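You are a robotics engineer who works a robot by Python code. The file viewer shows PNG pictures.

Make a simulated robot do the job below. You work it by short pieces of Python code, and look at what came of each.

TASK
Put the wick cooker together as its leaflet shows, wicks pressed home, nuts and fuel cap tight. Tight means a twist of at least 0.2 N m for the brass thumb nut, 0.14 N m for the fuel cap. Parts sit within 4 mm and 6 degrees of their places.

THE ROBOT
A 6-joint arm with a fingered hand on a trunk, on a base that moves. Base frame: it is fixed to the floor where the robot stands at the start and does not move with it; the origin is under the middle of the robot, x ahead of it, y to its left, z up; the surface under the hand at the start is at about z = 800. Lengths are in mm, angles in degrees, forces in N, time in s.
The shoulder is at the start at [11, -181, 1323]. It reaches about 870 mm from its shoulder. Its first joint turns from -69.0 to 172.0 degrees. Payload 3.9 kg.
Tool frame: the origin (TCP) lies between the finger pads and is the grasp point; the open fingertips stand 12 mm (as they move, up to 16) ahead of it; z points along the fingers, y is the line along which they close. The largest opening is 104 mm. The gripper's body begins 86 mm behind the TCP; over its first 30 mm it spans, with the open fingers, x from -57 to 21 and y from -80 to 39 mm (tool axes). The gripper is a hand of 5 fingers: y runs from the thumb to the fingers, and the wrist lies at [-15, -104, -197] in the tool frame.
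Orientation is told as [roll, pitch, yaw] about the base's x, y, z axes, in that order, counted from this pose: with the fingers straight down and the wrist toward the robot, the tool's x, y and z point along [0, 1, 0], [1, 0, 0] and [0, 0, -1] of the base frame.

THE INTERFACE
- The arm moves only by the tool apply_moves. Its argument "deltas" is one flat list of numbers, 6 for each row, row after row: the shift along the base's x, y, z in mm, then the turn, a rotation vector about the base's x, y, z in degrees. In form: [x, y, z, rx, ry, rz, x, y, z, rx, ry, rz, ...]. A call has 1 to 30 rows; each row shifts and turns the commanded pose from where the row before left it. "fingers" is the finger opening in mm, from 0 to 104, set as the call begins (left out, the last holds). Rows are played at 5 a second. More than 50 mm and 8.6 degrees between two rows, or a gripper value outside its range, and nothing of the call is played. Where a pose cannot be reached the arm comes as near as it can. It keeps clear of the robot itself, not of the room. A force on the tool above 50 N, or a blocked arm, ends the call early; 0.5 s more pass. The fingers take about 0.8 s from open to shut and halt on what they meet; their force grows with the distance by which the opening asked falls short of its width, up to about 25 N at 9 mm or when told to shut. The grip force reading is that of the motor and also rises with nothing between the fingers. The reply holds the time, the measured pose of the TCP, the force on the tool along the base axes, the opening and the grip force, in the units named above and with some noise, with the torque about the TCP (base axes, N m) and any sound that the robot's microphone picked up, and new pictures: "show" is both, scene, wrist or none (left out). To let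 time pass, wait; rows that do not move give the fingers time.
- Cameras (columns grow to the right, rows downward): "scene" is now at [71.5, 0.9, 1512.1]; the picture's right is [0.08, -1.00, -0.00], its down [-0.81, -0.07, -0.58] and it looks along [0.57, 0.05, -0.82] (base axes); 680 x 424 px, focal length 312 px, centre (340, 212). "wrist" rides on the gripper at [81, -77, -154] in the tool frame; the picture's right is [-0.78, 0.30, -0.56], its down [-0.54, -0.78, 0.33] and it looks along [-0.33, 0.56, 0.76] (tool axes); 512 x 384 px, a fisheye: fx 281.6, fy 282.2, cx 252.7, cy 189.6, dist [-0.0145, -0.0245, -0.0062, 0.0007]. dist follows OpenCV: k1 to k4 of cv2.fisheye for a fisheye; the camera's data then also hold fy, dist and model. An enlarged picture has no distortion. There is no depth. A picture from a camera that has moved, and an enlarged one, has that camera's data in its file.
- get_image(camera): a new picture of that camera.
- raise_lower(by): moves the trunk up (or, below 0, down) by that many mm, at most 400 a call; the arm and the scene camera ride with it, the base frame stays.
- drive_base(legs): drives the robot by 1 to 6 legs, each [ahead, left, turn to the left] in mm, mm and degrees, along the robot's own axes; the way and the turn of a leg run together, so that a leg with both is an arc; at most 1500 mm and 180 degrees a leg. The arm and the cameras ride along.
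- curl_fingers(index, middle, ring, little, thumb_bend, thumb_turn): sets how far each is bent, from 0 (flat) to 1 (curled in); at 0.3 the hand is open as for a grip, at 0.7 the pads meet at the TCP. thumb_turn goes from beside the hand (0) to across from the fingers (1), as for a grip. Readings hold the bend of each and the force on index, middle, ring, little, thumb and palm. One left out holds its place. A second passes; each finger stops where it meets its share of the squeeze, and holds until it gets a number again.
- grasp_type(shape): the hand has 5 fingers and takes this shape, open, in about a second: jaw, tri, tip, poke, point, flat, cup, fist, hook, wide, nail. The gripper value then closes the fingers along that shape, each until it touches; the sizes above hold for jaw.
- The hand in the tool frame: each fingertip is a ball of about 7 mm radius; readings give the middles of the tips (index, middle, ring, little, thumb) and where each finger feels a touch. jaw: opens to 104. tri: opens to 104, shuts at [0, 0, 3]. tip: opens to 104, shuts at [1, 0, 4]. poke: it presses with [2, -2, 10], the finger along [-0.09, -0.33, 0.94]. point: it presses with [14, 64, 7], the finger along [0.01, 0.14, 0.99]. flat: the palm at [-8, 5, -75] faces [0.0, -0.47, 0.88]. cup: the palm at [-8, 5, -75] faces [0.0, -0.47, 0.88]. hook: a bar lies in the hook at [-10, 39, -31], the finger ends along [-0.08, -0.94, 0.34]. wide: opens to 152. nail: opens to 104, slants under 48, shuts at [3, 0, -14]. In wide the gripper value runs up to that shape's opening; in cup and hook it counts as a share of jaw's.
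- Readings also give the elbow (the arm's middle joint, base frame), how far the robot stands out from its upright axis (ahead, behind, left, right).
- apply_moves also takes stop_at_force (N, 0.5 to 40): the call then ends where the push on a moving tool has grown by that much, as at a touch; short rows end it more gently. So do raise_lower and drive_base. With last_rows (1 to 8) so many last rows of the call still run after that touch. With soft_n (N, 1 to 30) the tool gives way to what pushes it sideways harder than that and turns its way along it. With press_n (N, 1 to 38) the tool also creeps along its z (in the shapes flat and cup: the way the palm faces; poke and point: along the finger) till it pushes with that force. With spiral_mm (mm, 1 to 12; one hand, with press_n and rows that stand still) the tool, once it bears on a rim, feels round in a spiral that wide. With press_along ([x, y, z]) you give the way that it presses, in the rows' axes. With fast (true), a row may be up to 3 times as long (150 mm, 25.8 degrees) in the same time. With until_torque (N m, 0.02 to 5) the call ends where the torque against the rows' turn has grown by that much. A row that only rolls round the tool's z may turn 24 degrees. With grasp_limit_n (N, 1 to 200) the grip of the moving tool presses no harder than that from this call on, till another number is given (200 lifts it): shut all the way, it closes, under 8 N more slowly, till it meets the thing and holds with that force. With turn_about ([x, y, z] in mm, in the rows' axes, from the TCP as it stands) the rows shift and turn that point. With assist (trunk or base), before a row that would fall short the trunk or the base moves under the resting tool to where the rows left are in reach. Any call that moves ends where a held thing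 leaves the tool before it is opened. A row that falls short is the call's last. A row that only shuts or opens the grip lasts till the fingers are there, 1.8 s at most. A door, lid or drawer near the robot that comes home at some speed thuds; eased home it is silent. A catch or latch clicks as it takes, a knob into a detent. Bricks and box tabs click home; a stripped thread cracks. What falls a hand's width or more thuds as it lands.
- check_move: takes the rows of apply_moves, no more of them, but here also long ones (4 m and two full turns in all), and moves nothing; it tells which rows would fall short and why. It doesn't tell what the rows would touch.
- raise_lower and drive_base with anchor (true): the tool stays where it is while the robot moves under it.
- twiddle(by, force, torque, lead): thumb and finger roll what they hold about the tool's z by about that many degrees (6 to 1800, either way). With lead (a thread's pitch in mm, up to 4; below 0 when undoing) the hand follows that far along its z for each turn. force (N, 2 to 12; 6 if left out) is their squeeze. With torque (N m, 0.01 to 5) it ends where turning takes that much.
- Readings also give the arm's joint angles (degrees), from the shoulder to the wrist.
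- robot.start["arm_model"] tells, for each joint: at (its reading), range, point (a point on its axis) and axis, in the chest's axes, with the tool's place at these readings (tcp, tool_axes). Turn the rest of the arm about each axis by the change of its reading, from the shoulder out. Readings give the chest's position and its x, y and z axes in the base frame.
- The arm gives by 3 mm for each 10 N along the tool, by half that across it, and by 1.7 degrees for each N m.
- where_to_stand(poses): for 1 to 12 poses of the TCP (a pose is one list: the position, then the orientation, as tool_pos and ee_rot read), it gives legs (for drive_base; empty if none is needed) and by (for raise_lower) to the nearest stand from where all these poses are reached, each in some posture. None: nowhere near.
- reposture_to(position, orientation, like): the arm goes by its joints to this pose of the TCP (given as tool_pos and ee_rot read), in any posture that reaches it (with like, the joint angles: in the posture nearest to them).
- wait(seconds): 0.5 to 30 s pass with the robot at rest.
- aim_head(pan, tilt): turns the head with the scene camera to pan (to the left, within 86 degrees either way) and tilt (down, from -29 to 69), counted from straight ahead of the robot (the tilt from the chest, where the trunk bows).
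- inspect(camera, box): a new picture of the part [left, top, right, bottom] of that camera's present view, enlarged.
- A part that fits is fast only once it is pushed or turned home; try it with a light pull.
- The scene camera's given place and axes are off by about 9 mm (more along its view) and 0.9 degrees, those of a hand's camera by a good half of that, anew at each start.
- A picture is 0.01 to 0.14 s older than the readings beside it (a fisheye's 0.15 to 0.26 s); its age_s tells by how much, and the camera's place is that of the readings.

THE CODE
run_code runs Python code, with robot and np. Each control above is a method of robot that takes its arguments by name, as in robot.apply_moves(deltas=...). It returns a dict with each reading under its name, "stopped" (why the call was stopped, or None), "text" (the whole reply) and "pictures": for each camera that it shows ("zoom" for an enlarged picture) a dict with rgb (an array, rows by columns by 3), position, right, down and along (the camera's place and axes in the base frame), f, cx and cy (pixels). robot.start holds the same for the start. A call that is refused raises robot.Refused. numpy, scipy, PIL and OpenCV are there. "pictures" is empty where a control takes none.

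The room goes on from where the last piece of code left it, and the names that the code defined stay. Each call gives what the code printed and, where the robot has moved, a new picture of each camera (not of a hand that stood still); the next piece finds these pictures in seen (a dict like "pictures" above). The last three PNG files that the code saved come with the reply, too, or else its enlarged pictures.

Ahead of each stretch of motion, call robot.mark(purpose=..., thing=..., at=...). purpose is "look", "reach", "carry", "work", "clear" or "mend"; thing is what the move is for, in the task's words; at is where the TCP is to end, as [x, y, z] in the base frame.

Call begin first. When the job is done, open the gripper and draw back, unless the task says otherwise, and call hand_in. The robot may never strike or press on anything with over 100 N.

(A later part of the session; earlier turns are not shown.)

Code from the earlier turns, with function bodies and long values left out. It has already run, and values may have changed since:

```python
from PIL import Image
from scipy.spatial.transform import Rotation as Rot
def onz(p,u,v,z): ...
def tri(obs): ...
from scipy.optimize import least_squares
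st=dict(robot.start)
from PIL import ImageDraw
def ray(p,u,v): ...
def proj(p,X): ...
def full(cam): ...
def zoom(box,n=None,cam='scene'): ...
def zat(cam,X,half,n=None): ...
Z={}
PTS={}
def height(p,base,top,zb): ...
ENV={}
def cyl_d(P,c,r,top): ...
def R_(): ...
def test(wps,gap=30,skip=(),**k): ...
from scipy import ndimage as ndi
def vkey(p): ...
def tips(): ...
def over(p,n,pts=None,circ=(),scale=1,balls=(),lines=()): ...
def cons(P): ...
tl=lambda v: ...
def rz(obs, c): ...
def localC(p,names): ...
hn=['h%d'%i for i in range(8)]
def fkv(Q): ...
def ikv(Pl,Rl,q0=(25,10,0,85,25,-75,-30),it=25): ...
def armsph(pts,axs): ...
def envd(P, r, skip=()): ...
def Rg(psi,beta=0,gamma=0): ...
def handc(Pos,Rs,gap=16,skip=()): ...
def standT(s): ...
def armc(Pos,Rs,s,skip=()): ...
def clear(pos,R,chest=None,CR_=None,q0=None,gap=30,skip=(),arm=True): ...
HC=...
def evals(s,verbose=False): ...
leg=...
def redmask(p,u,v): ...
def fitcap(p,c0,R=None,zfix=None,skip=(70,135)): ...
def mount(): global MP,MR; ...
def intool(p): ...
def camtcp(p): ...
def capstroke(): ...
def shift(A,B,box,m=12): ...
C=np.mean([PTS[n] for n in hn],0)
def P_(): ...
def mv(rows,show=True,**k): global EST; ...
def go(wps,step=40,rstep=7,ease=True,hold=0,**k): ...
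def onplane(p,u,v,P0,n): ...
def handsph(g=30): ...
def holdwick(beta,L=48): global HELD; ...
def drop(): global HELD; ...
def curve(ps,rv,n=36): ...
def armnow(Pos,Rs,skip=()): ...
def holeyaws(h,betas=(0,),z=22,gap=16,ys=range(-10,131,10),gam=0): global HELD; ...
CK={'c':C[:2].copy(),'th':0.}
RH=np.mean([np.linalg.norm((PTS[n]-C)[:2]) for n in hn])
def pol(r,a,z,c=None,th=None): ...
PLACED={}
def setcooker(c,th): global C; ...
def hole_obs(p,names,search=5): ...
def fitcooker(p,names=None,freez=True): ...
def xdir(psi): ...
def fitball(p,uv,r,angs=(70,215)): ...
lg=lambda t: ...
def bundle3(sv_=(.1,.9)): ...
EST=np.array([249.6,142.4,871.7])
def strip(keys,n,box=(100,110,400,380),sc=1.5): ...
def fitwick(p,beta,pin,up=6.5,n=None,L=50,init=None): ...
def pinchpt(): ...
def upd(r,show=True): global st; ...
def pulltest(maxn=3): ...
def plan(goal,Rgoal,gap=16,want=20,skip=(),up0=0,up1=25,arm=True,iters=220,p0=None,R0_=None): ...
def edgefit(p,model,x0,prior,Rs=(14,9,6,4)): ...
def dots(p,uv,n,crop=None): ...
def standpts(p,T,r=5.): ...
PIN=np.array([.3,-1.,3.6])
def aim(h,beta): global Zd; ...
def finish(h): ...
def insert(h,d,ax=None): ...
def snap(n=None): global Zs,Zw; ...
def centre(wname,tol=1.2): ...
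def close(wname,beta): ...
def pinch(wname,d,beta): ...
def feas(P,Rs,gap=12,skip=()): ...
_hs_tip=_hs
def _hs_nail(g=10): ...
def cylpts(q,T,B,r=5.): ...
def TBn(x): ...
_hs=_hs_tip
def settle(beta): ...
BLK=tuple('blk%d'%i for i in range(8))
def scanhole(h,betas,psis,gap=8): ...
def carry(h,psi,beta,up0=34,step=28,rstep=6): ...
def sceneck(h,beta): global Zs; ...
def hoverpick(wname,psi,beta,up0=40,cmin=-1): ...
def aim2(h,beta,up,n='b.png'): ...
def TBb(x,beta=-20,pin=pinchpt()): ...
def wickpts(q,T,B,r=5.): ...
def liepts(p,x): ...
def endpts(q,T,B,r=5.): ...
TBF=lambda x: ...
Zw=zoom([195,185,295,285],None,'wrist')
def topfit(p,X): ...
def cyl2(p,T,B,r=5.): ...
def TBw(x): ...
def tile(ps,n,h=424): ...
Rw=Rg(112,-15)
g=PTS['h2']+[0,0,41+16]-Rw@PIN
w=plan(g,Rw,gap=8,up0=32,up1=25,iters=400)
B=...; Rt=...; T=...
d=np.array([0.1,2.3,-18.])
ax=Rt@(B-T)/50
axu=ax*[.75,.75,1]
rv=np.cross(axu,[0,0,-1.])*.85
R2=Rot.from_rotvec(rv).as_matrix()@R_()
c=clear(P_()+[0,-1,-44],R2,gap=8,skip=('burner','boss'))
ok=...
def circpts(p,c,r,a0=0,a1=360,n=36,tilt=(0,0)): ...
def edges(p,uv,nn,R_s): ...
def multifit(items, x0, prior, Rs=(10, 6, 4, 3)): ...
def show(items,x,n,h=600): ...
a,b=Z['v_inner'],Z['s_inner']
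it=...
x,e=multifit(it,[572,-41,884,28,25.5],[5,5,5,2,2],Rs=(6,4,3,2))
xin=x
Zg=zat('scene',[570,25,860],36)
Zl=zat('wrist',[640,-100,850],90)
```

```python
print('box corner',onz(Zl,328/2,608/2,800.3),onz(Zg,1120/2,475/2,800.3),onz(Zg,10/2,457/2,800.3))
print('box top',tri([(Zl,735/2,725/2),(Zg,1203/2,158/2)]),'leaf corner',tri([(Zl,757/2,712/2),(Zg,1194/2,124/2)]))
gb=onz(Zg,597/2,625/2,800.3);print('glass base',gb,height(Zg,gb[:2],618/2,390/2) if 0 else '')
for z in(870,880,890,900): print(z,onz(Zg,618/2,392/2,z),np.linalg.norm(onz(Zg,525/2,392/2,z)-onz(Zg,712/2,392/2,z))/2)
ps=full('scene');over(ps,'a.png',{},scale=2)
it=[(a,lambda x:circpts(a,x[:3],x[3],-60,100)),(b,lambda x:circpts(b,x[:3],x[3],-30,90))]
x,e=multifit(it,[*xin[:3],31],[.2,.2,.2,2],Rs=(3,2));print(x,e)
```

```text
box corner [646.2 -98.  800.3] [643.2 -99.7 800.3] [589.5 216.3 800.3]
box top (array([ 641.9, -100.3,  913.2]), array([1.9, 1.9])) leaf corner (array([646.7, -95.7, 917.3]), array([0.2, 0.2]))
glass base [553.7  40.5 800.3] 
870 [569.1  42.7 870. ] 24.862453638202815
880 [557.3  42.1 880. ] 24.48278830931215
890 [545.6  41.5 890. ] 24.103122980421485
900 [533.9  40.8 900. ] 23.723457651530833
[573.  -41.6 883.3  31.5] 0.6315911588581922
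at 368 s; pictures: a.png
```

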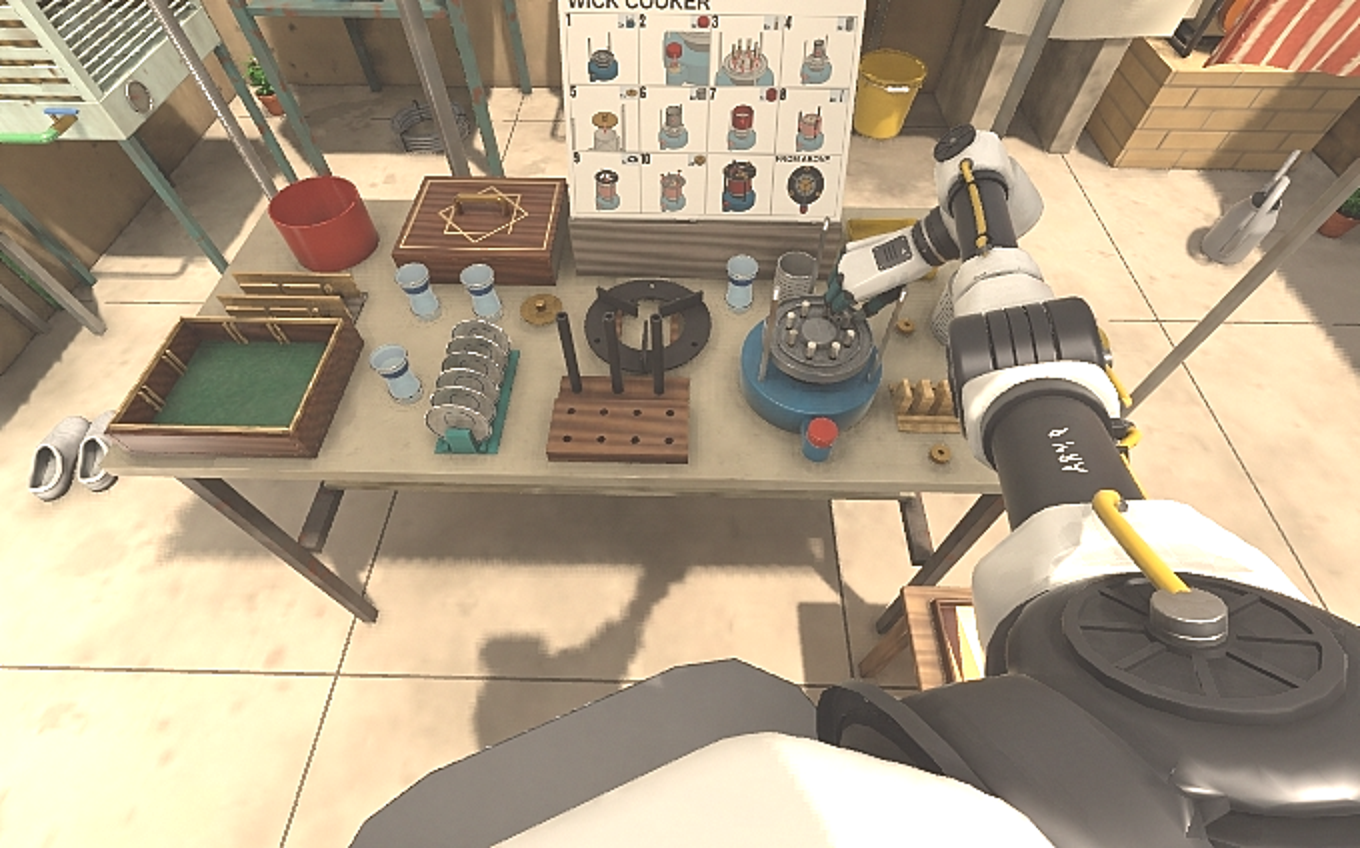

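```python
_cyl=cyl_d
def cyl_d(P,c,r,top):
    if not isinstance(r,tuple): return _cyl(P,c,r,top)
    hx,hy,yaw=r[:3];t=np.radians(yaw);D=P[:,:2]-np.array(c)[:2];x=D@[np.cos(t),np.sin(t)];y=D@[-np.sin(t),np.cos(t)]
    if len(r)>3: x=x-np.maximum(0,P[:,2]-r[4])*r[3]
    Q=np.c_[np.abs(x)-hx,np.abs(y)-hy,P[:,2]-top];return np.linalg.norm(np.maximum(Q,0),axis=1)+np.minimum(Q.max(1),0)
ex=np.array([np.cos(np.radians(9.7)),np.sin(np.radians(9.7)),0]);ey=np.array([-ex[1],ex[0],0]);c0=np.array([646.7,-95.7,917.3])
for uv in((838/2,216/2),(850/2,120/2),(865/2,4/2)):
    o,d=ray(ps,*uv);t=((c0-o)@ey)/(d@ey);Q=o+t*d;print(Q.round(),round((Q-c0)@ex))
for k in list(ENV):
    if k.startswith('leaf'): ENV.pop(k)
ENV['lbox']=((np.array([644,-99,0])+ex*100+ey*210)[:2],(100,210,9.7),914)
ENV['leaf']=((c0+ex*90+ey*205)[:2],(90,210,9.7,0.08,917),1245)
ENV['glass']=(np.array([554,41.]),25,884);ENV['inner']=(np.array([573,-41.6]),31.5,883.5)
def scan2(X,betas,psis,gap,skip,gam=0,pp=None,amin=3):
    for beta in betas:
        Rs=np.array([Rg(p,beta,gam) for p in psis]);P=np.array(X)-Rs@(PIN if pp is None else pp)
        d,dt,da,e,Q,body=feas(P,Rs,gap,skip=skip)
        print(beta,[(int(p),int(a),int(c),int(ee),int(q[3]),int(q[5]),int(bb)) for p,a,c,ee,q,bb in zip(psis,d,da,e,Q,body) if a>amin and c>3])
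print('pick');scan2([573,-41.6,872],(-15,0,15,30),np.arange(-20,131,10),77,('inner',))
print('place');scan2([*C[:2],972],(-15,0,15,30),np.arange(-20,131,10),77,('inner',))
```

```text
[665. -93. 913.] 19
[ 726.  -82. 1034.] 81
[ 788.  -72. 1162.] 143
pick
-15 [(80, 4, 48, 69, 35, -59, 235), (120, 7, 64, 130, 35, -85, 240), (130, 14, 66, 142, 35, -90, 238)]
0 [(50, 7, 48, 74, 30, -55, 230), (70, 3, 55, 96, 35, -65, 237), (80, 3, 59, 112, 35, -71, 238)]
15 []
30 []
place
-15 [(-20, 24, 78, 0, 75, -90, 155), (-10, 22, 82, 0, 80, -87, 156), (0, 21, 86, 0, 85, -85, 160), (10, 21, 92, 0, 89, -82, 165), (20, 25, 99, 0, 92, -79, 169), (30, 32, 107, 0, 94, -76, 184), (40, 37, 116, 0, 95, -74, 202), (50, 31, 120, 0, 95, -72, 219), (60, 25, 114, 0, 94, -71, 233), (70, 22, 110, 0, 91, -71, 243), (80, 21, 108, 0, 87, -74, 250), (90, 21, 108, 0, 82, -79, 252), (100, 24, 109, 0, 75, -85, 262), (110, 22, 112, 0, 68, -93, 272), (120, 21, 116, 0, 59, -100, 276), (130, 21, 120, 0, 47, -106, 277)]
0 [(-20, 32, 88, 0, 86, -87, 170), (-10, 27, 94, 0, 89, -84, 173), (0, 22, 101, 0, 91, -81, 180), (10, 20, 109, 0, 93, -78, 196), (20, 23, 117, 0, 93, -75, 211), (30, 29, 114, 0, 92, -73, 225), (40, 33, 110, 0, 90, -73, 235), (50, 27, 108, 0, 86, -74, 242), (60, 23, 108, 0, 82, -77, 246), (70, 22, 109, 0, 76, -82, 259), (80, 24, 112, 0, 69, -88, 268), (90, 28, 116, 0, 61, -94, 272), (100, 32, 119, 0, 51, -100, 276), (110, 27, 127, 0, 36, -103, 269), (120, 22, 132, 6, 19, -103, 260), (130, 20, 131, 21, 11, -106, 255)]
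15 [(-20, 15, 102, 0, 95, -78, 187), (-10, 18, 111, 0, 96, -74, 206), (0, 22, 111, 0, 95, -70, 223), (10, 20, 104, 0, 93, -68, 237), (20, 22, 100, 0, 90, -67, 247), (30, 26, 97, 0, 86, -69, 252), (40, 24, 98, 0, 80, -73, 254), (50, 21, 100, 0, 72, -79, 262), (60, 21, 105, 0, 63, -85, 274), (70, 11, 111, 0, 52, -92, 279), (80, 5, 120, 0, 34, -96, 277), (90, 7, 126, 11, 13, -96, 271), (100, 15, 129, 26, 4, -97, 262), (110, 18, 125, 40, 25, -110, 249), (120, 22, 124, 43, 35, -115, 242), (130, 20, 123, 45, 35, -115, 233)]
30 [(0, 3, 92, 0, 95, -54, 260), (10, 11, 86, 0, 90, -54, 265), (20, 15, 84, 0, 84, -59, 268), (30, 14, 85, 0, 75, -67, 266), (40, 16, 89, 0, 65, -76, 271), (50, 18, 97, 0, 50, -86, 284), (60, 13, 108, 2, 21, -91, 288), (70, 3, 109, 28, 7, -94, 281), (120, 3, 118, 72, 35, -115, 231), (130, 11, 120, 76, 35, -115, 222)]
at 368 s; pictures: none, as the robot has not moved
```

```python
a,b,c=Z['v_spr'],Z['s_spr'],Z['w_spr2']
kt,rr=tri([(a,757-512,256),(b,327,191)]);print('knob top',kt,rr)
it=[(a,lambda x:circpts(a,x[:3],x[3])),(b,lambda x:circpts(b,x[:3],x[3]))]
dc,rr=tri([(a,784-512,285),(b,337,227)]);print('disc centre',dc,rr)
x,e=multifit(it,[*dc,34],[5,5,5,5],Rs=(8,5,3,2));print(x,e);xsp=x
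it2=[(a,lambda x:circpts(a,x[:3],x[3],n=16)),(b,lambda x:circpts(b,x[:3],x[3],n=16))]
x2,e=multifit(it2,[*kt,6],[5,5,5,5],Rs=(3,2));print(x2,e)
show([(p,lambda _,m=m:m(x)) for p,m in it]+[(p,lambda _,m=m:m(x2)) for p,m in it2],x,'a.png',500)
Zq=zoom([170,80,300,190],None,'scene');over(Zq,'b.png',{},scale=2)
over(c,'c.png',{},scale=1)
```

```text
knob top [477.6 352.1 822.6] [0.5 0.5]
disc centre [477.1 351.4 810.5] [0. 0.]
[477.1 351.7 809.4  35.1] 1.0579089547431066
[477.3 352.2 822.6   6.7] 1.0690199879930817
at 368 s; pictures: a.png, b.png, c.png
```

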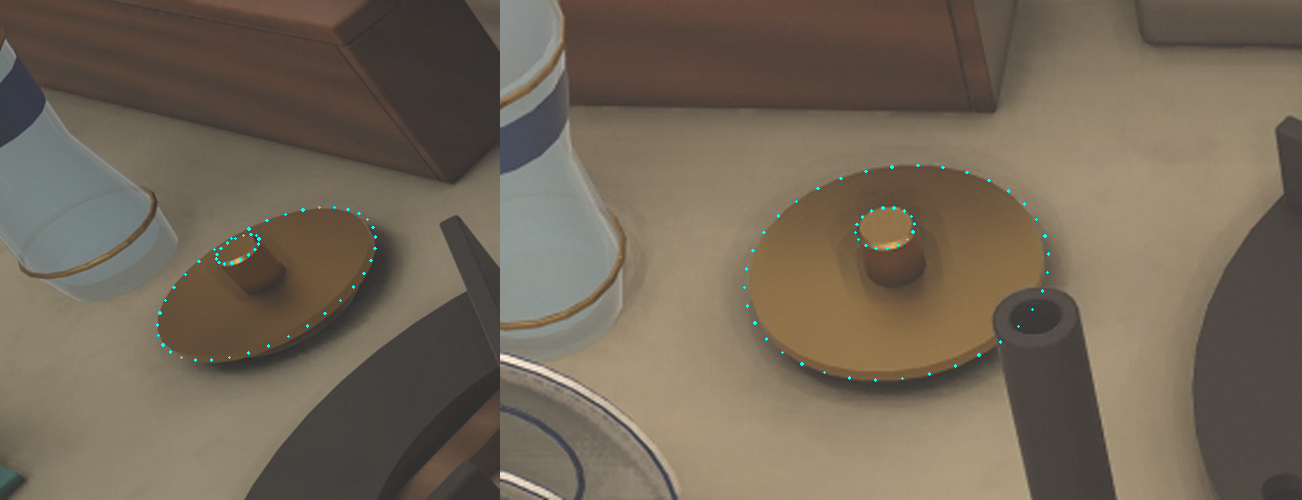

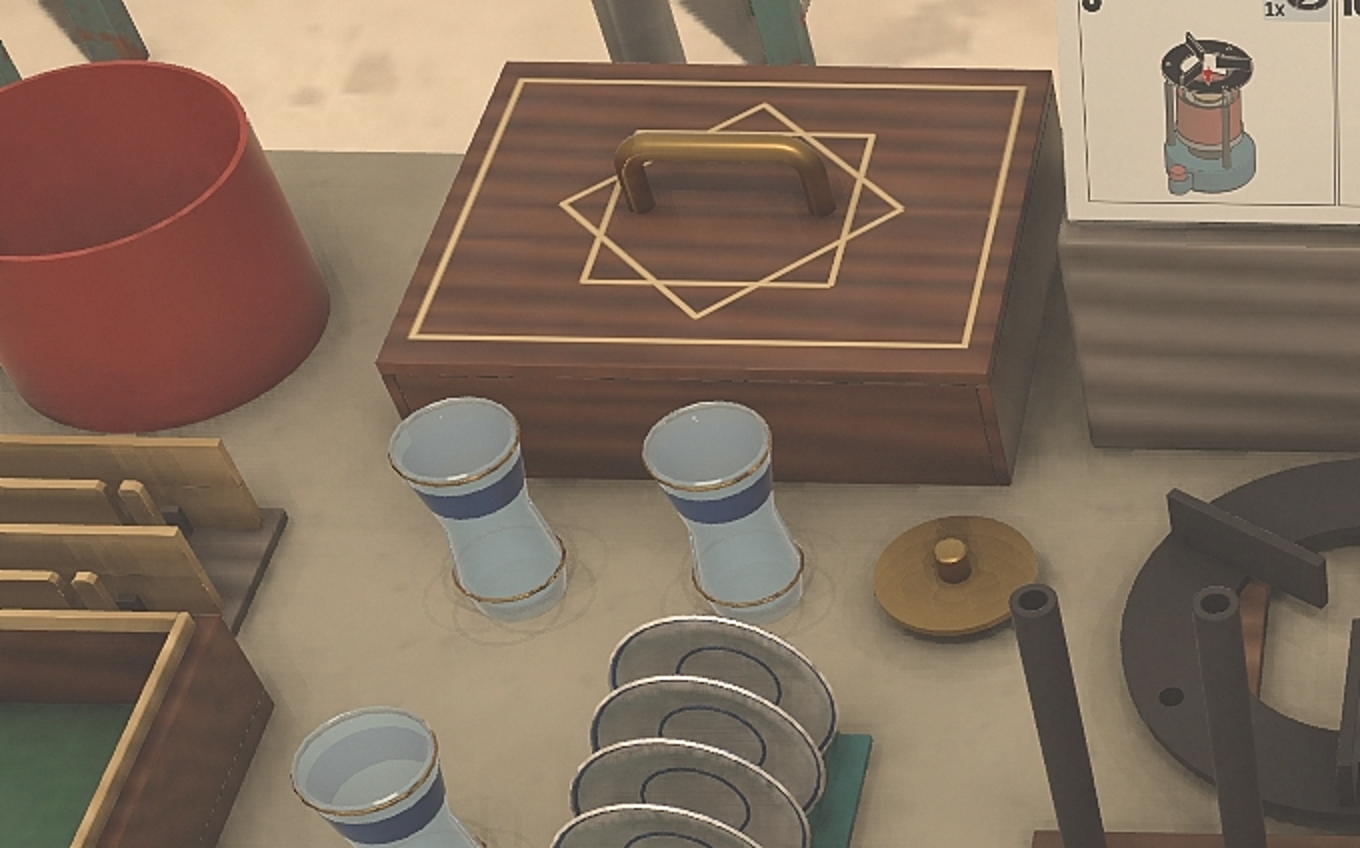

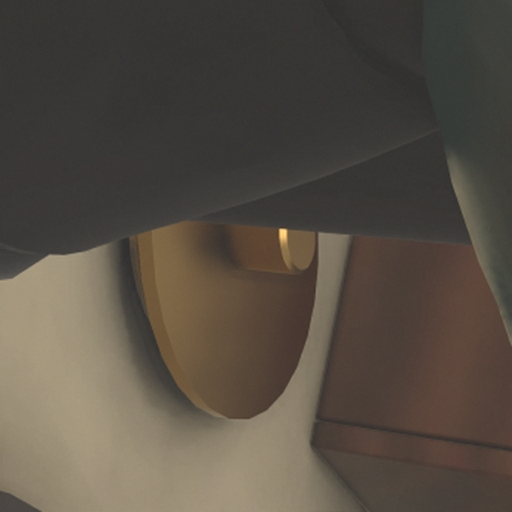

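```python
g1=onz(Zq,752/2,592/2,800.3);g2=onz(Zq,517/2,590/2,800.3);print(g1,onz(Zq,707/2,443/2,883),g2,onz(Zq,455/2,440/2,883),onz(Zq,364/2,758/2,883))
bc=onz(Zq,1008/2,485/2,800.3);print(bc)
for z in(860,870,880): print(z,onz(Zq,990/2,375/2,z),onz(Zq,377/2,362/2,z),onz(Zq,1052/2,72/2,z),onz(Zq,505/2,63/2,z))
print('fin',onz(Zq,1172/2,492/2,845),onz(Zq,1327/2,565/2,845))
ENV['glass1']=(onz(Zq,707/2,443/2,883)[:2],25,884);ENV['glass2']=(onz(Zq,455/2,440/2,883)[:2],25,884);ENV['glass3']=(onz(Zq,364/2,758/2,883)[:2],25,884)
ENV['wbox']=((bc+ex*100+ey*125)[:2],(100,125,9.7),875);ENV['plate']=(np.array([477.,180]),106,848)
SP=np.array([477.2,352,818.]);ENV['spreader']=(SP[:2],35,811)
NPP=np.array([3.3,-2,-15.])
def tasks_ok(s,T,psis=np.arange(-20,171,10)):
    out=[]
    for name,X,betas,gap,skip,pp,hs,dzs in T:
        ok_=[]
        key=(name,)
        if key not in HC:
            global _hs
            h0=_hs;_hs=hs;L=[]
            for beta in betas:
                Rs=np.array([Rg(p,beta) for p in psis]);P=np.array(X)-Rs@pp;d=handc(P,Rs,gap,skip)
                L+=[(p,beta,dd,Pp,R) for p,dd,Pp,R in zip(psis,d,P,Rs) if dd>5]
            HC[key]=L;_hs=h0
        L=HC[key];P=np.array([l[3] for l in L]);Rs=np.array([l[4] for l in L]);good=np.ones(len(L),bool)
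        for dz in dzs:
            ok,d,Q,b=armc(P+[0,0,dz],Rs,s,skip);good&=ok&(d>12)
        out.append([(int(l[0]),l[1],int(l[2])) for l,gd in zip(L,good) if gd])
    return out
HC={}
T=[('ipick',[573,-41.6,872],(0,),77,('inner',),PIN,_hs_tip,(0,130)),('iplace',[*C[:2],972],(0,),77,('inner',),PIN,_hs_tip,(0,60)),
   ('spick',SP,(0,),24,('spreader',),NPP,_hs_nail,(0,100)),('splace',[*C[:2],994],(0,),24,('inner',),NPP,_hs_nail,(0,60))]
res=[]
for x in(-200,-150,-100,-50):
  for y in(-20,60,140):
    for h in(20,35,50):
      for dz in(0,-120):
        o=tasks_ok((x,y,h,dz),T);res.append(((x,y,h,dz),[len(v) for v in o],o))
print({k:[(int(l[0]),int(l[2])) for l in v] for k,v in HC.items()})
for r in sorted(res,key=lambda r:-min(r[1])*100-sum(r[1]))[:12]: print(r[0],r[1],[[p[0] for p in v] for v in r[2]])
```

```text
[459.4 436.7 800.3] [458.3 433.5 883. ] [441.8 534.  800.3] [441.2 530.9 883. ] [280.5 491.7 883. ]
[542.6 350.7 800.3]
860 [543.9 349.  860. ] [502.8 602.3 860. ] [754.5 385.2 860. ] [711.9 638.3 860. ]
870 [532.7 343.8 870. ] [492.2 593.3 870. ] [740.1 379.5 870. ] [698.2 628.7 870. ]
880 [521.5 338.5 880. ] [481.7 584.2 880. ] [725.7 373.7 880. ] [684.5 619.1 880. ]
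fin [505.6 262.1 845. ] [476.6 190.6 845. ]
{('ipick',): [(50, 7)], ('iplace',): [(-20, 32), (-10, 27), (0, 22), (10, 20), (20, 23), (30, 29), (40, 33), (50, 27), (60, 23), (70, 22), (80, 24), (90, 28), (100, 32), (110, 27), (120, 22), (130, 20), (140, 23), (150, 29), (160, 33), (170, 27)], ('spick',): [(0, 9), (10, 16), (20, 16), (30, 17), (40, 13), (50, 8), (110, 8)], ('splace',): [(-20, 31), (-10, 36), (0, 34), (10, 33), (20, 35), (30, 39), (40, 34), (50, 29), (60, 27), (70, 26), (80, 25), (90, 27), (100, 31), (110, 36), (120, 34), (130, 33), (140, 35), (150, 39), (160, 34), (170, 29)]}
(-200, -20, 35, 0) [0, 14, 0, 14] [[], [-20, -10, 0, 10, 20, 30, 40, 50, 60, 70, 80, 90, 100, 110], [], [-20, -10, 0, 10, 20, 30, 40, 50, 60, 70, 80, 90, 100, 110]]
(-100, 60, 20, 0) [1, 12, 0, 12] [[50], [-20, -10, 0, 10, 30, 40, 50, 60, 70, 80, 90, 100], [], [-20, -10, 0, 10, 30, 40, 50, 60, 70, 80, 90, 100]]
(-200, -20, 20, 0) [0, 12, 0, 12] [[], [-20, -10, 0, 10, 20, 30, 40, 50, 60, 70, 80, 90], [], [-20, -10, 0, 10, 20, 30, 40, 50, 60, 70, 80, 90]]
(-200, 60, 20, 0) [0, 12, 0, 12] [[], [-20, -10, 0, 10, 20, 30, 40, 50, 60, 70, 80, 90], [], [-20, -10, 0, 10, 20, 30, 40, 50, 60, 70, 80, 90]]
(-200, 140, 20, 0) [0, 12, 0, 12] [[], [-20, -10, 0, 10, 20, 30, 40, 50, 60, 70, 80, 90], [], [-20, -10, 0, 10, 20, 30, 40, 50, 60, 70, 80, 90]]
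(-150, 60, 20, 0) [0, 12, 0, 12] [[], [-20, -10, 0, 10, 20, 30, 40, 50, 60, 70, 80, 90], [], [-20, -10, 0, 10, 20, 30, 40, 50, 60, 70, 80, 90]]
(-150, -20, 20, 0) [0, 9, 0, 9] [[], [0, 10, 20, 30, 40, 50, 60, 70, 80], [], [0, 10, 20, 30, 40, 50, 60, 70, 80]]
(-200, 140, 20, -120) [0, 8, 0, 8] [[], [0, 10, 20, 30, 40, 50, 60, 70], [], [0, 10, 20, 30, 40, 50, 60, 70]]
(-150, 140, 20, 0) [0, 7, 0, 8] [[], [-20, -10, 0, 10, 20, 80, 90], [], [-20, -10, 0, 10, 20, 70, 80, 90]]
(-100, -20, 20, 0) [1, 6, 0, 7] [[50], [30, 40, 50, 60, 70, 80], [], [20, 30, 40, 50, 60, 70, 80]]
(-150, -20, 35, 0) [1, 7, 0, 5] [[50], [-10, 0, 10, 20, 30, 110, 120], [], [-10, 0, 10, 20, 110]]
(-150, 60, 20, -120) [1, 4, 0, 4] [[50], [40, 50, 60, 70], [], [40, 50, 60, 70]]
at 368 s; pictures: none, as the robot has not moved
```

```python
Xs=np.array([573,-41.6,871])
out=[]
for beta in(-10,-5,0,5,10,15,20,25):
    for psi in np.arange(25,135,3):
        R=Rg(psi,beta);c,_,_=clear(Xs-R@PIN,R,gap=74,skip=('inner',),arm=False);out.append((c[0][0],psi,beta,c))
for o in sorted(out,key=lambda t:-t[0])[:12]: print(o)
```

```text
(11, np.int64(61), -5, [(11, 'leaf', 'hand24'), (12, 'rodB', 'wrist'), (18, 'lbox', 'hand27')])
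(11, np.int64(64), -5, [(11, 'leaf', 'hand24'), (12, 'rodB', 'cam'), (18, 'lbox', 'hand27')])
(11, np.int64(67), -5, [(11, 'leaf', 'hand24'), (11, 'rodB', 'cam'), (16, 'glass', 'hand4')])
(11, np.int64(70), -5, [(11, 'leaf', 'hand24'), (12, 'rodB', 'cam'), (14, 'glass', 'hand4')])
(11, np.int64(73), -5, [(11, 'leaf', 'hand24'), (12, 'glass', 'hand4'), (13, 'rodB', 'cam')])
(10, np.int64(70), -10, [(10, 'rodB', 'wrist'), (13, 'glass', 'hand4'), (17, 'leaf', 'hand24')])
(10, np.int64(73), -10, [(10, 'glass', 'hand4'), (14, 'rodB', 'wrist'), (18, 'leaf', 'hand24')])
(10, np.int64(76), -5, [(10, 'glass', 'hand3'), (11, 'leaf', 'hand24'), (14, 'rodB', 'cam')])
(8, np.int64(76), -10, [(8, 'glass', 'hand4'), (17, 'rodB', 'wrist'), (18, 'leaf', 'hand24')])
(8, np.int64(121), -10, [(8, 'glass', 'hand3'), (13, 'leaf', 'wrist'), (31, 'lbox', 'hand30')])
(8, np.int64(124), -10, [(8, 'leaf', 'wrist'), (11, 'glass', 'hand3'), (31, 'lbox', 'hand30')])
(8, np.int64(58), -5, [(8, 'rodB', 'wrist'), (12, 'leaf', 'hand24'), (19, 'lbox', 'hand27')])
at 368 s; pictures: none, as the robot has not moved
```

```python
def premap(p,psi,s):
    x0,y0,h0=st['robot x, y, heading'];R=Rot.from_euler('z',h0-s[2],degrees=True).as_matrix()
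    return np.array([x0,y0,0])+R@(np.array(p,float)-[s[0],s[1],0]),psi+h0-s[2]
def drive(x,y,h,**k):
    global EST
    r=upd(robot.drive_base(legs=[leg(x,y,h)],**k));EST=np.array(r['tool_pos']);print('base',r['robot x, y, heading']);return r
for s in((-100,60,20,0),(-110,50,22,0),(-90,70,20,0),(-110,40,25,0),(-120,30,25,0)):
    P=np.array([[573,-41.6,875],[573,-41.6,1050],[490,0,1050],[413.6,-78,1040],[413.6,-78,975]]);Rs=np.array([Rg(p,-6) for p in(66,66,60,45,45)])
    ok,d,Q,b=armc(P,Rs,s);print(s,ok,d.round(),Q[:,[1,3,5]].round().tolist())
s=(-110,50,22);p,psi=premap([540,-50,1075],66,s);print(p,psi)
robot.mark(purpose='clear',thing='wicks',at=[float(v) for v in p])
w=plan(p,Rg(psi,-6),gap=16,up0=60,up1=0);ok,c=test(w,gap=16)
```

```text
(-100, 60, 20, 0) [ True  True  True  True  True] [ 27.  89. 104. 160. 113.] [[18.0, 58.0, -72.0], [22.0, 79.0, -94.0], [17.0, 105.0, -100.0], [40.0, 128.0, -87.0], [33.0, 122.0, -81.0]]
(-110, 50, 22, 0) [ True  True  True  True  True] [ 27.  91. 103. 161. 113.] [[19.0, 56.0, -71.0], [24.0, 78.0, -93.0], [19.0, 104.0, -98.0], [42.0, 127.0, -86.0], [34.0, 122.0, -80.0]]
(-90, 70, 20, 0) [ True  True  True False  True] [ 25.  84.  99. 166. 113.] [[20.0, 63.0, -73.0], [24.0, 83.0, -95.0], [20.0, 108.0, -100.0], [47.0, 130.0, -82.0], [38.0, 125.0, -78.0]]
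(-110, 40, 25, 0) [ True  True  True False  True] [ 22.  86.  97. 166. 111.] [[22.0, 61.0, -70.0], [28.0, 81.0, -92.0], [23.0, 106.0, -97.0], [50.0, 129.0, -79.0], [40.0, 124.0, -76.0]]
(-120, 30, 25, 0) [ True  True  True  True  True] [ 26.  90. 101. 160. 112.] [[21.0, 56.0, -69.0], [25.0, 77.0, -92.0], [20.0, 103.0, -97.0], [43.0, 127.0, -85.0], [35.0, 121.0, -79.0]]
[ 387.1   31.5 1075. ] 77.0
plan [([436.0, -113.0, 981.0], [-15.0, -3.0, 112.0]), ([416.0, -55.0, 1042.0], [-11.0, -2.0, 95.0]), ([398.0, 0.0, 1065.0], [-8.0, -1.0, 83.0]), ([387.0, 31.0, 1075.0], [-6.0, 0.0, 77.0])]
8 rows; every row is in reach ; clear [(7, 'h2', 'hand31'), (13, 'rodR', 'hand44'), (16, 'h1', 'hand0'), (32, 'rodR', 'hand39')] q [ 39.  29.   0.  91.  50. -97. -36.]
at 368 s; pictures: scene, wrist
```

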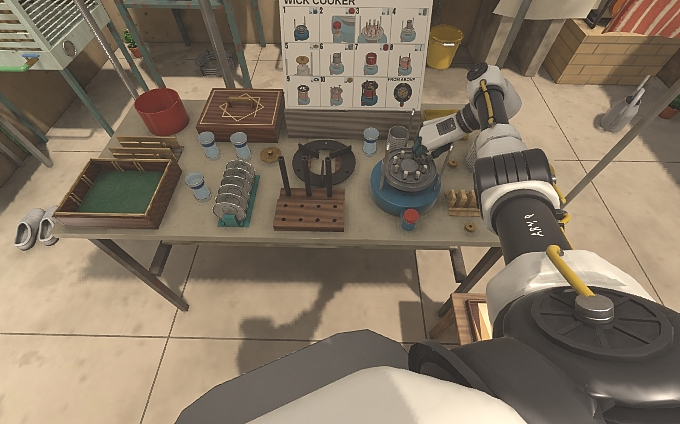

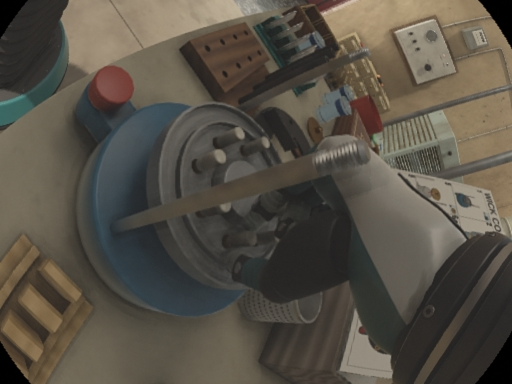

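```python
go(w,hold=2)
Zs=zat('scene',C+[0,0,10],22);Zd=zat('wrist',C+[0,0,10],50)
for n in hn:
    X=PTS[n]+[0,0,25.5];uw,e1=topfit(Zd,X);us,e2=topfit(Zs,X);Xh,rr=tri([(Zd,*uw),(Zs,*us)]);print(n,Xh.round(1),(Xh-PTS[n]).round(1),rr.round(1),round(e1,2),round(e2,2))
tile([Zs,Zd],'a.png',600)
Z['w_outer']=zat('wrist',[565,-325,850],50);Z['s_outer']=zat('scene',[565,-325,850],32);tile([Z['w_outer'],Z['s_outer']],'b.png',500)
```

```text
t 371.6 pos [385.7, 31.5, 1072.3] rot [-6.0, 0.2, 77.1] F [0.11, -0.14, 0.06] M [-0.01, 0.01, 0.03] gap 19.0 ff [0.0, 0.1, 0.0, 0.0, 0.0, 0.0]  
h0 [449.6 -55.9 923.6] [ 1.3 -0.  23.6] [0.4 0.4] 0.3 0.35
h1 [454.4 -86.9 924.4] [ 0.7 -0.  24.4] [0.5 0.5] 0.4 0.23
h2 [ 435.7 -112.5  925.2] [ 0.   0.1 25.2] [0.5 0.5] 0.41 0.19
h3 [ 404.6 -117.9  925.3] [-0.1  0.2 25.3] [0.5 0.5] 0.49 0.07
h4 [379.1 -99.9 924.9] [ 0.1  0.2 24.9] [0.4 0.4] 0.47 0.47
h5 [374.  -69.  924.3] [ 0.5  0.1 24.3] [0.3 0.3] 0.46 0.44
h6 [392.4 -43.2 923.9] [ 0.9  0.1 23.9] [0.3 0.3] 0.5 0.07
h7 [423.7 -37.8 923.6] [ 1.2  0.1 23.6] [0.3 0.3] 0.41 0.26
Traceback (most recent call last):
  File "code149", line 6, in <module>
    Z['w_outer']=zat('wrist',[565,-325,850],50);Z['s_outer']=zat('scene',[565,-325,850],32);tile([Z['w_outer'],Z['s_outer']],'b.png',500)
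                 ~~~^^^^^^^^^^^^^^^^^^^^^^^^^^^
  File "code8", line 34, in zat
    return zoom([max(0,round(u-hw)),max(0,round(v-half)),min(W,round(u+hw)),min(H,round(v+half))],n,cam)
  File "code8", line 28, in zoom
    p=robot.inspect(camera=cam,box=[float(b) for b in box])['pictures']['zoom'];p['cam']=cam
      ~~~~~~~~~~~~~^^^^^^^^^^^^^^^^^^^^^^^^^^^^^^^^^^^^^^^^
Refused: 414.0 is not a number from 0 to 384
at 372 s; pictures: scene, wrist, a.png
```

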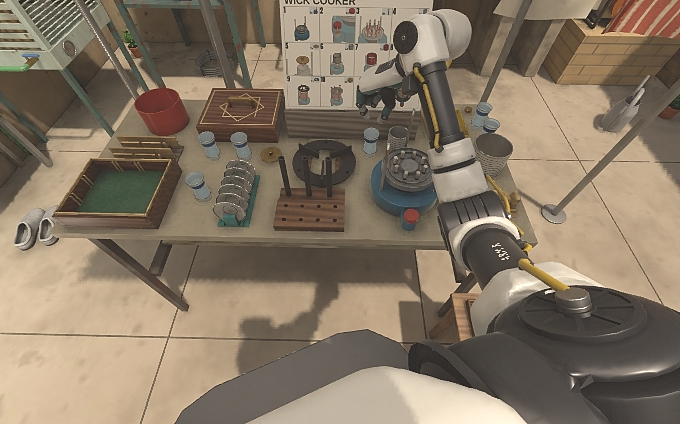

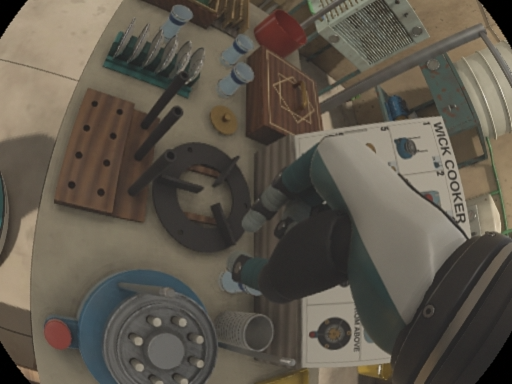

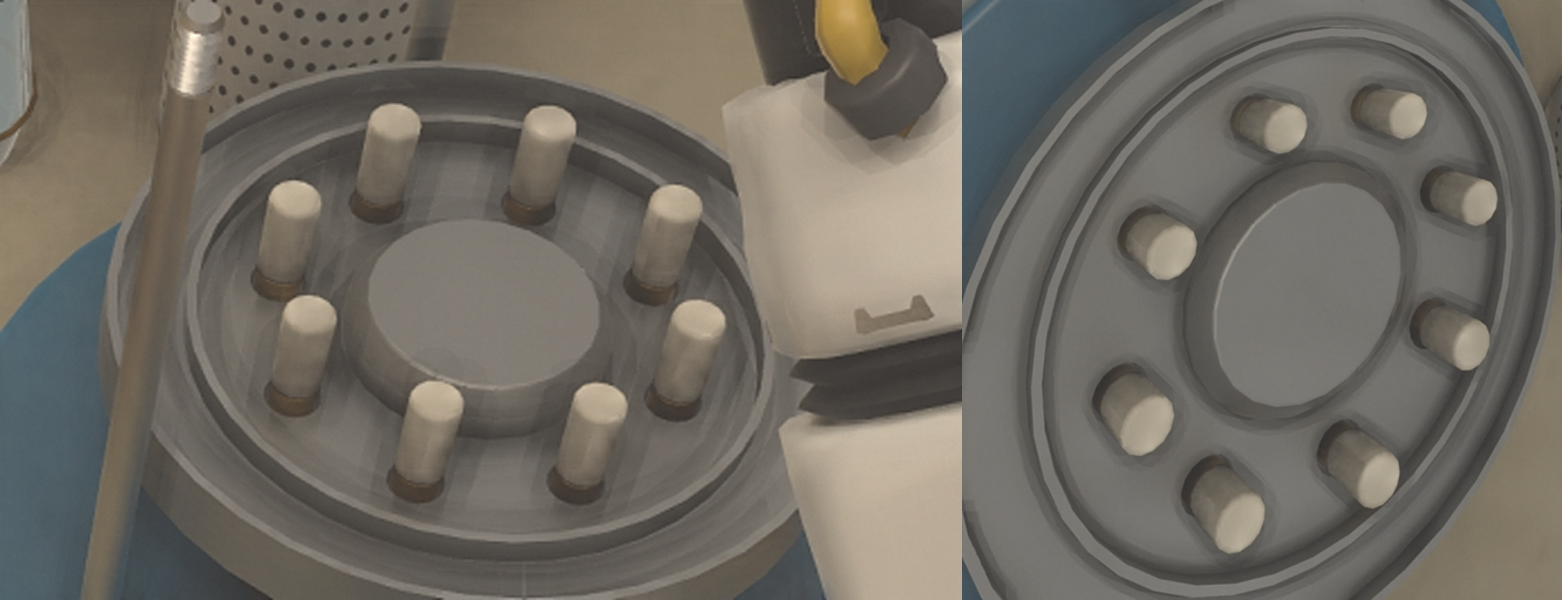

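```python
def zat(cam,X,half,n=None):
    p=full(cam);u,v=proj(p,X);H,W=p['rgb'].shape[:2]
    hw=half*(680/424 if cam=='scene' else 1)
    if not(0<u<W and 0<v<H): print('out of view',cam,X);return p
    return zoom([max(0,round(u-hw)),max(0,round(v-half)),min(W,round(u+hw)),min(H,round(v+half))],n,cam)
Z['w2_plate']=zat('wrist',[477,180,815],66);Z['w2_red']=zat('wrist',[580,770,850],34);Z['w2_spr']=zat('wrist',SP,26);Z['w2_tubes']=zat('wrist',[340,191,900],70);Z['w2_deck']=Zd;Z['s2_deck']=Zs
robot.mark(purpose='reach',thing='inner sleeve',at=[573.,-41.6,875.])
r=drive(-110,50,22)
r=upd(robot.grasp_type(shape='nail'));print(r['fingertips'])
Zs=zat('scene',[573,-41.6,870],36);Zw=zat('wrist',[573,-41.6,870],60);tile([Zs,Zw],'a.png',600)
```

```text
t 374.0 pos [537.0, -48.7, 1072.7] rot [-6.0, 0.2, 66.0] F [-0.7, 0.3, 0.7] M [-0.05, -0.02, 0.02] gap 19.0 ff [0.0, 0.0, 0.0, 0.1, 0.1, 0.0]  
base [-107.9, 52.0, 22.3]
t 374.9 pos [536.8, -48.8, 1072.7] rot [-6.0, 0.2, 66.0] F [0.2, 0.4, 0.0] M [-0.01, 0.03, 0.0] gap 96.3 ff [0.0, 0.1, 0.0, 0.0, 0.0, 0.1]  
[[-0.1, 57.1, 2.4], [-8.2, -3.2, -46.6], [-24.4, -7.2, -55.1], [-36.3, -8.2, -62.4], [-0.5, -58.4, 1.3]]
at 376 s; pictures: scene, wrist, a.png
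```

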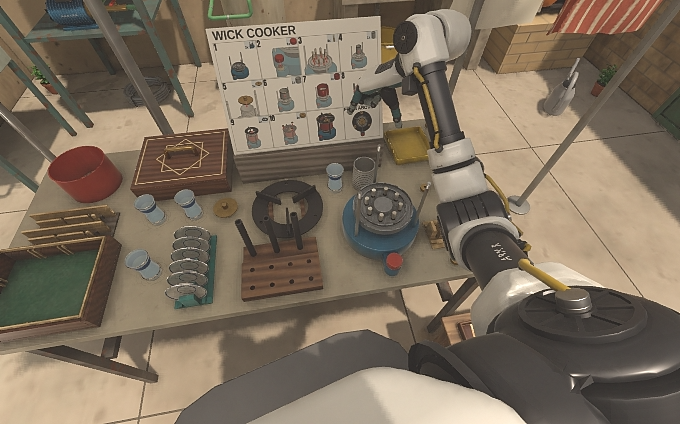

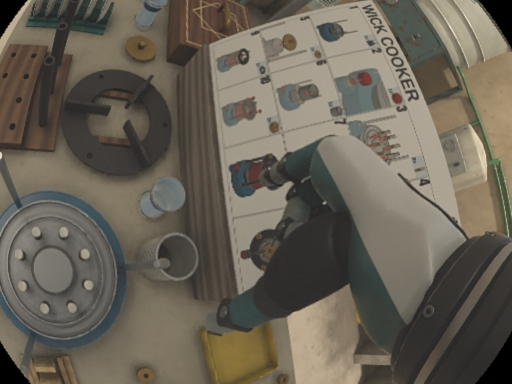

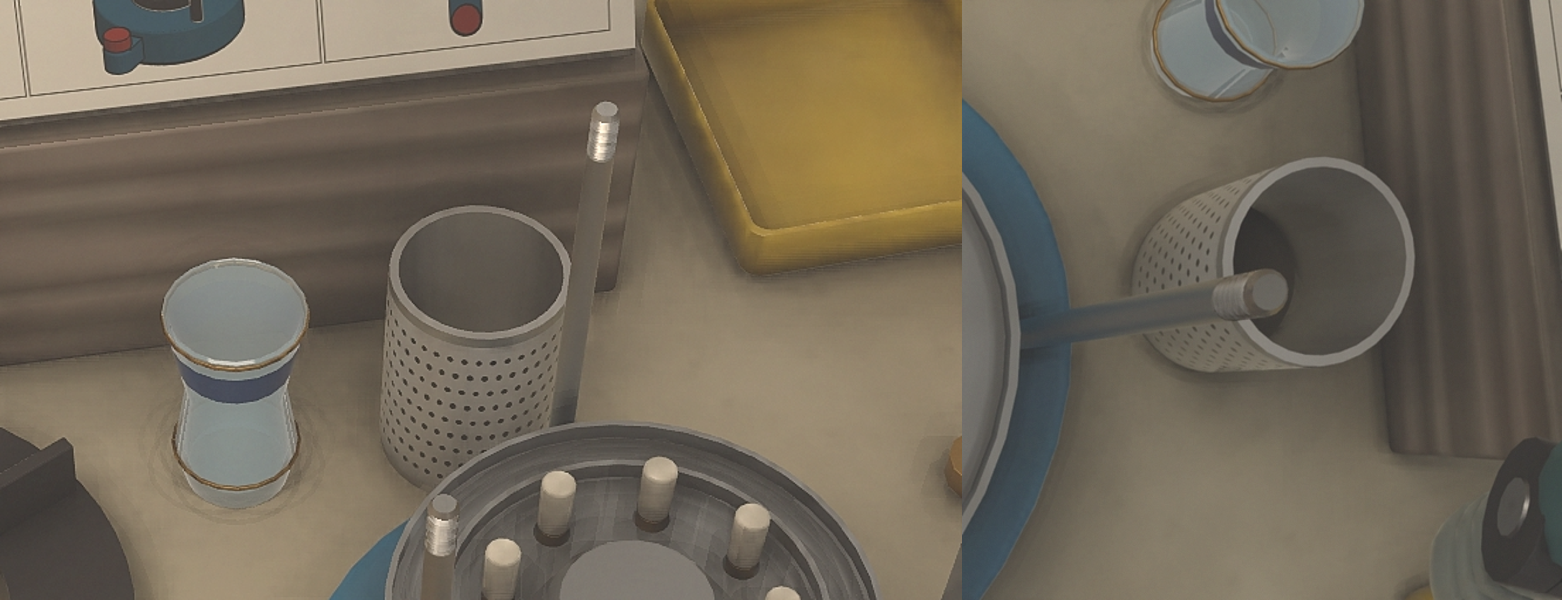

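```python
it=[(Zw,lambda x:circpts(Zw,x[:3],28.3,-140,140)),(Zs,lambda x:circpts(Zs,x[:3],28.3))]
x,e=multifit(it,[573,-41.6,883.5],[5,5,3],Rs=(8,5,3,2));print('sleeve',x,e);show(it,x,'a.png',500);Xin=x
print('rodB',tri([(Zw,(1268-962)*512/600,293*512/600),(Zs,605*424/600,111*424/600)]))
Zd=zat('wrist',C,80);Zs2=zat('scene',C,30);Z['w3_deck']=Zd;Z['s3_deck']=Zs2
def wicktops(p,c,th,z=925.2):
    U=[];N=[]
    for i in range(8):
        uv,nn=standpts(p,pol(RH,22.5-45*i,z,c,th));U.append(uv[:11]);N.append(nn[:11])
    return np.concatenate(U),np.concatenate(N)
it=[(Zd,lambda x:wicktops(Zd,x[:2],x[2],x[3])),(Zs2,lambda x:wicktops(Zs2,x[:2],x[2],x[3]))]
x,e=multifit(it,[*CK['c'],CK['th'],925.2],[5,5,3,2],Rs=(7,4,3,2));print('wicks',x,e)
for p,m in it: print(multifit([(p,m)],[*CK['c'],CK['th'],925.2],[5,5,3,.01],Rs=(7,4,3,2)))
over(Zd,'b.png',{},circ=[(np.r_[x[:2],904],58),(np.r_[x[:2],906],74.5),(np.r_[x[:2],910.6],23)],scale=2)
Z['w3_plate']=zat('wrist',[477,180,815],62);Z['w3_nut2']=zat('wrist',[550,-225,806],16)
```

```text
sleeve [575.6 -40.9 884. ] 1.6671033789782608
rodB (array([ 499.5,  -62.5, 1023.5]), array([0.2, 0.2]))
wicks [413.  -77.5  10.  925.1] 0.3064963842165769
(array([413. , -77.7,   9.9, 925.2]), np.float64(0.28319663600890777))
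(array([413. , -77.5,  10.1, 925.2]), np.float64(0.2484040556257322))
at 380 s; pictures: a.png, b.png
```

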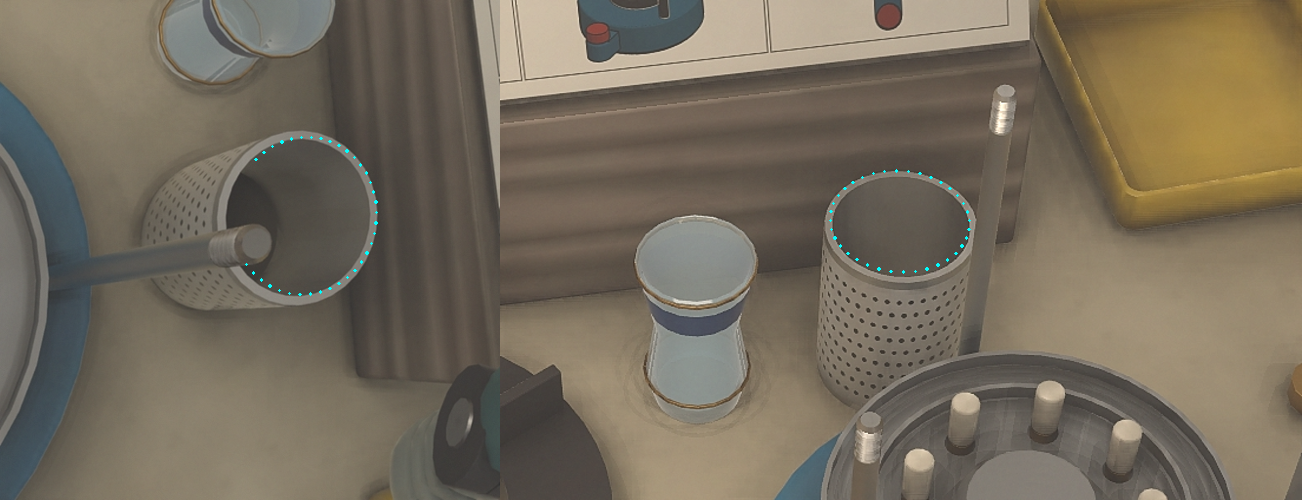

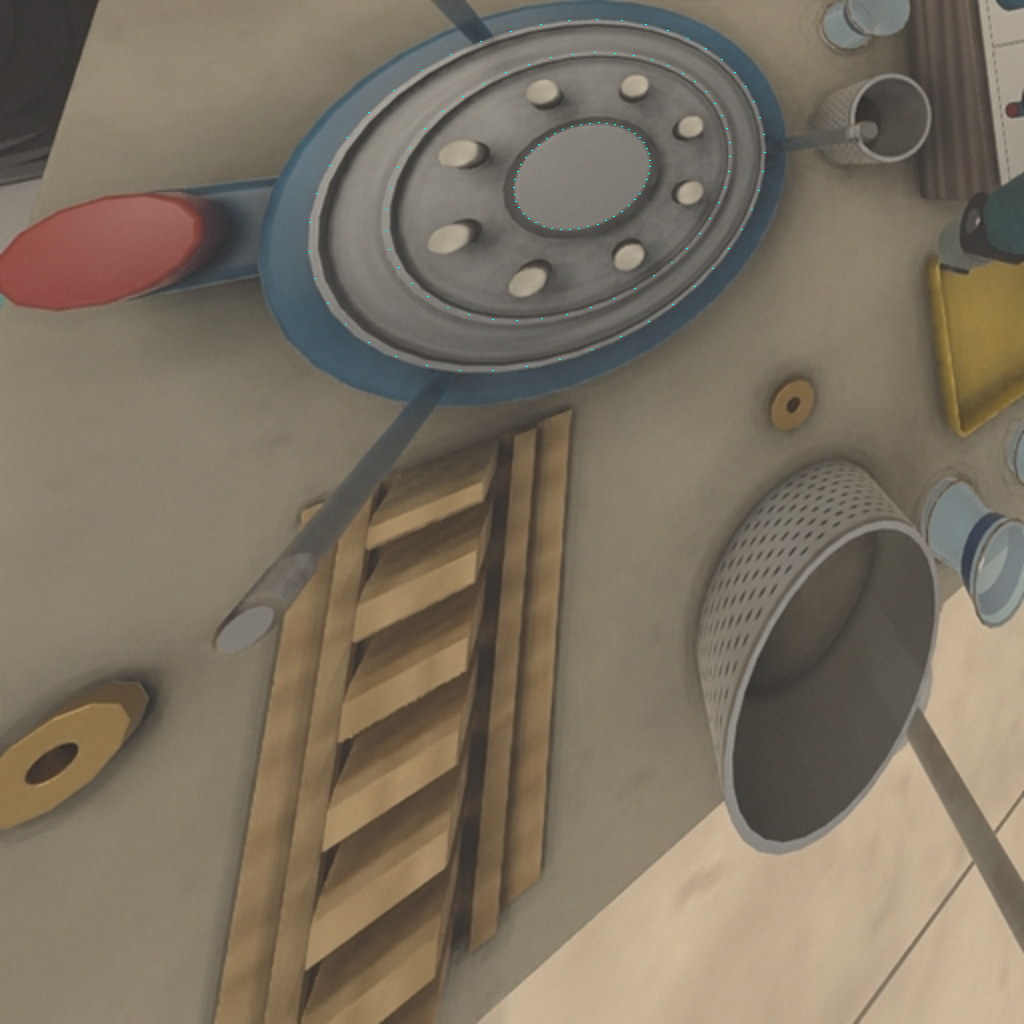

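```python
def rimitems(p,ri,ro,a0=0,a1=360,n=36):
    return [(p,lambda x:circpts(p,x[:3],ri,a0,a1,n)),(p,lambda x:circpts(p,x[:3],ro,a0,a1,n))]
def ridgefit(ps,c0,rm,w,span=4,zs=(0,),arcs=None):
    # coarse search: bright ring of mean radius rm and width w
    best=None
    for dz in zs:
      for dx in np.arange(-span,span+.1,.5):
        for dy in np.arange(-span,span+.1,.5):
            c=np.array(c0)+[dx,dy,dz];s=0
            for i,p in enumerate(ps):
                if '_l' not in p: p['_l']=ndi.gaussian_filter(p['rgb'].astype(float).mean(2),.7)
                a=(0,360) if arcs is None else arcs[i];t=np.radians(np.linspace(*a,48));D=np.c_[np.cos(t),np.sin(t),0*t]
                v=[ndi.map_coordinates(p['_l'],proj(p,c+(rm+o)*D)[:,::-1].T,order=1,mode='nearest') for o in(-w*.85,-w*.25,w*.25,w*.85)]
                s+=np.clip(v[1]-v[0],-15,25).sum()+np.clip(v[2]-v[3],-15,25).sum()
            if best is None or s>best[0]: best=(s,c)
    return best[1]
c=ridgefit([Zw,Zs],[573,-41.6,883.5],29.9,3.2,zs=(-1,0,1));print(c)
it=rimitems(Zw,28.3,31.5,-140,140)+rimitems(Zs,28.3,31.5);x,e=multifit(it,c,[3,3,2],Rs=(2.5,2));print(x,e);show(it,x,'a.png',500);Xin=x
setcooker([413.0,-77.6],10.0);ENV['inner']=(Xin[:2],31.5,883.5)
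_hs=_hs_tip;Rw=Rg(66,-6);PG=np.array([0,-.6,2.5]);g=np.r_[Xin[:2],871.5]-Rw@PG;print(g)
w=[(np.r_[g[:2]+[-8,-2],1020],Rw),(g+[0,0,70],Rw),(g+[0,0,32],Rw)];test(w,gap=78);print(clear(g,Rw,gap=76,skip=('inner',)))
```

```text
[573.5 -41.1 883.5]
[573.4 -41.3 883. ] 0.6703514575332604
[573.4 -40.6 874. ]
6 rows; every row is in reach ; clear [(15, 'inner', 'hand31'), (15, 'leaf', 'hand24'), (19, 'rodB', 'cam'), (25, 'rodB', 'hand45')] q [ 37.  21.   0.  64.  44. -75. -56.]
([(12, 'leaf', 'hand24'), (13, 'rodB', 'cam'), (16, 'glass', 'hand4')], array([ 37.7,  20.3,   0. ,  57.3,  44. , -70.8, -59.7]), np.float64(1.335273227252424e-13))
at 383 s; pictures: scene, wrist, a.png
```

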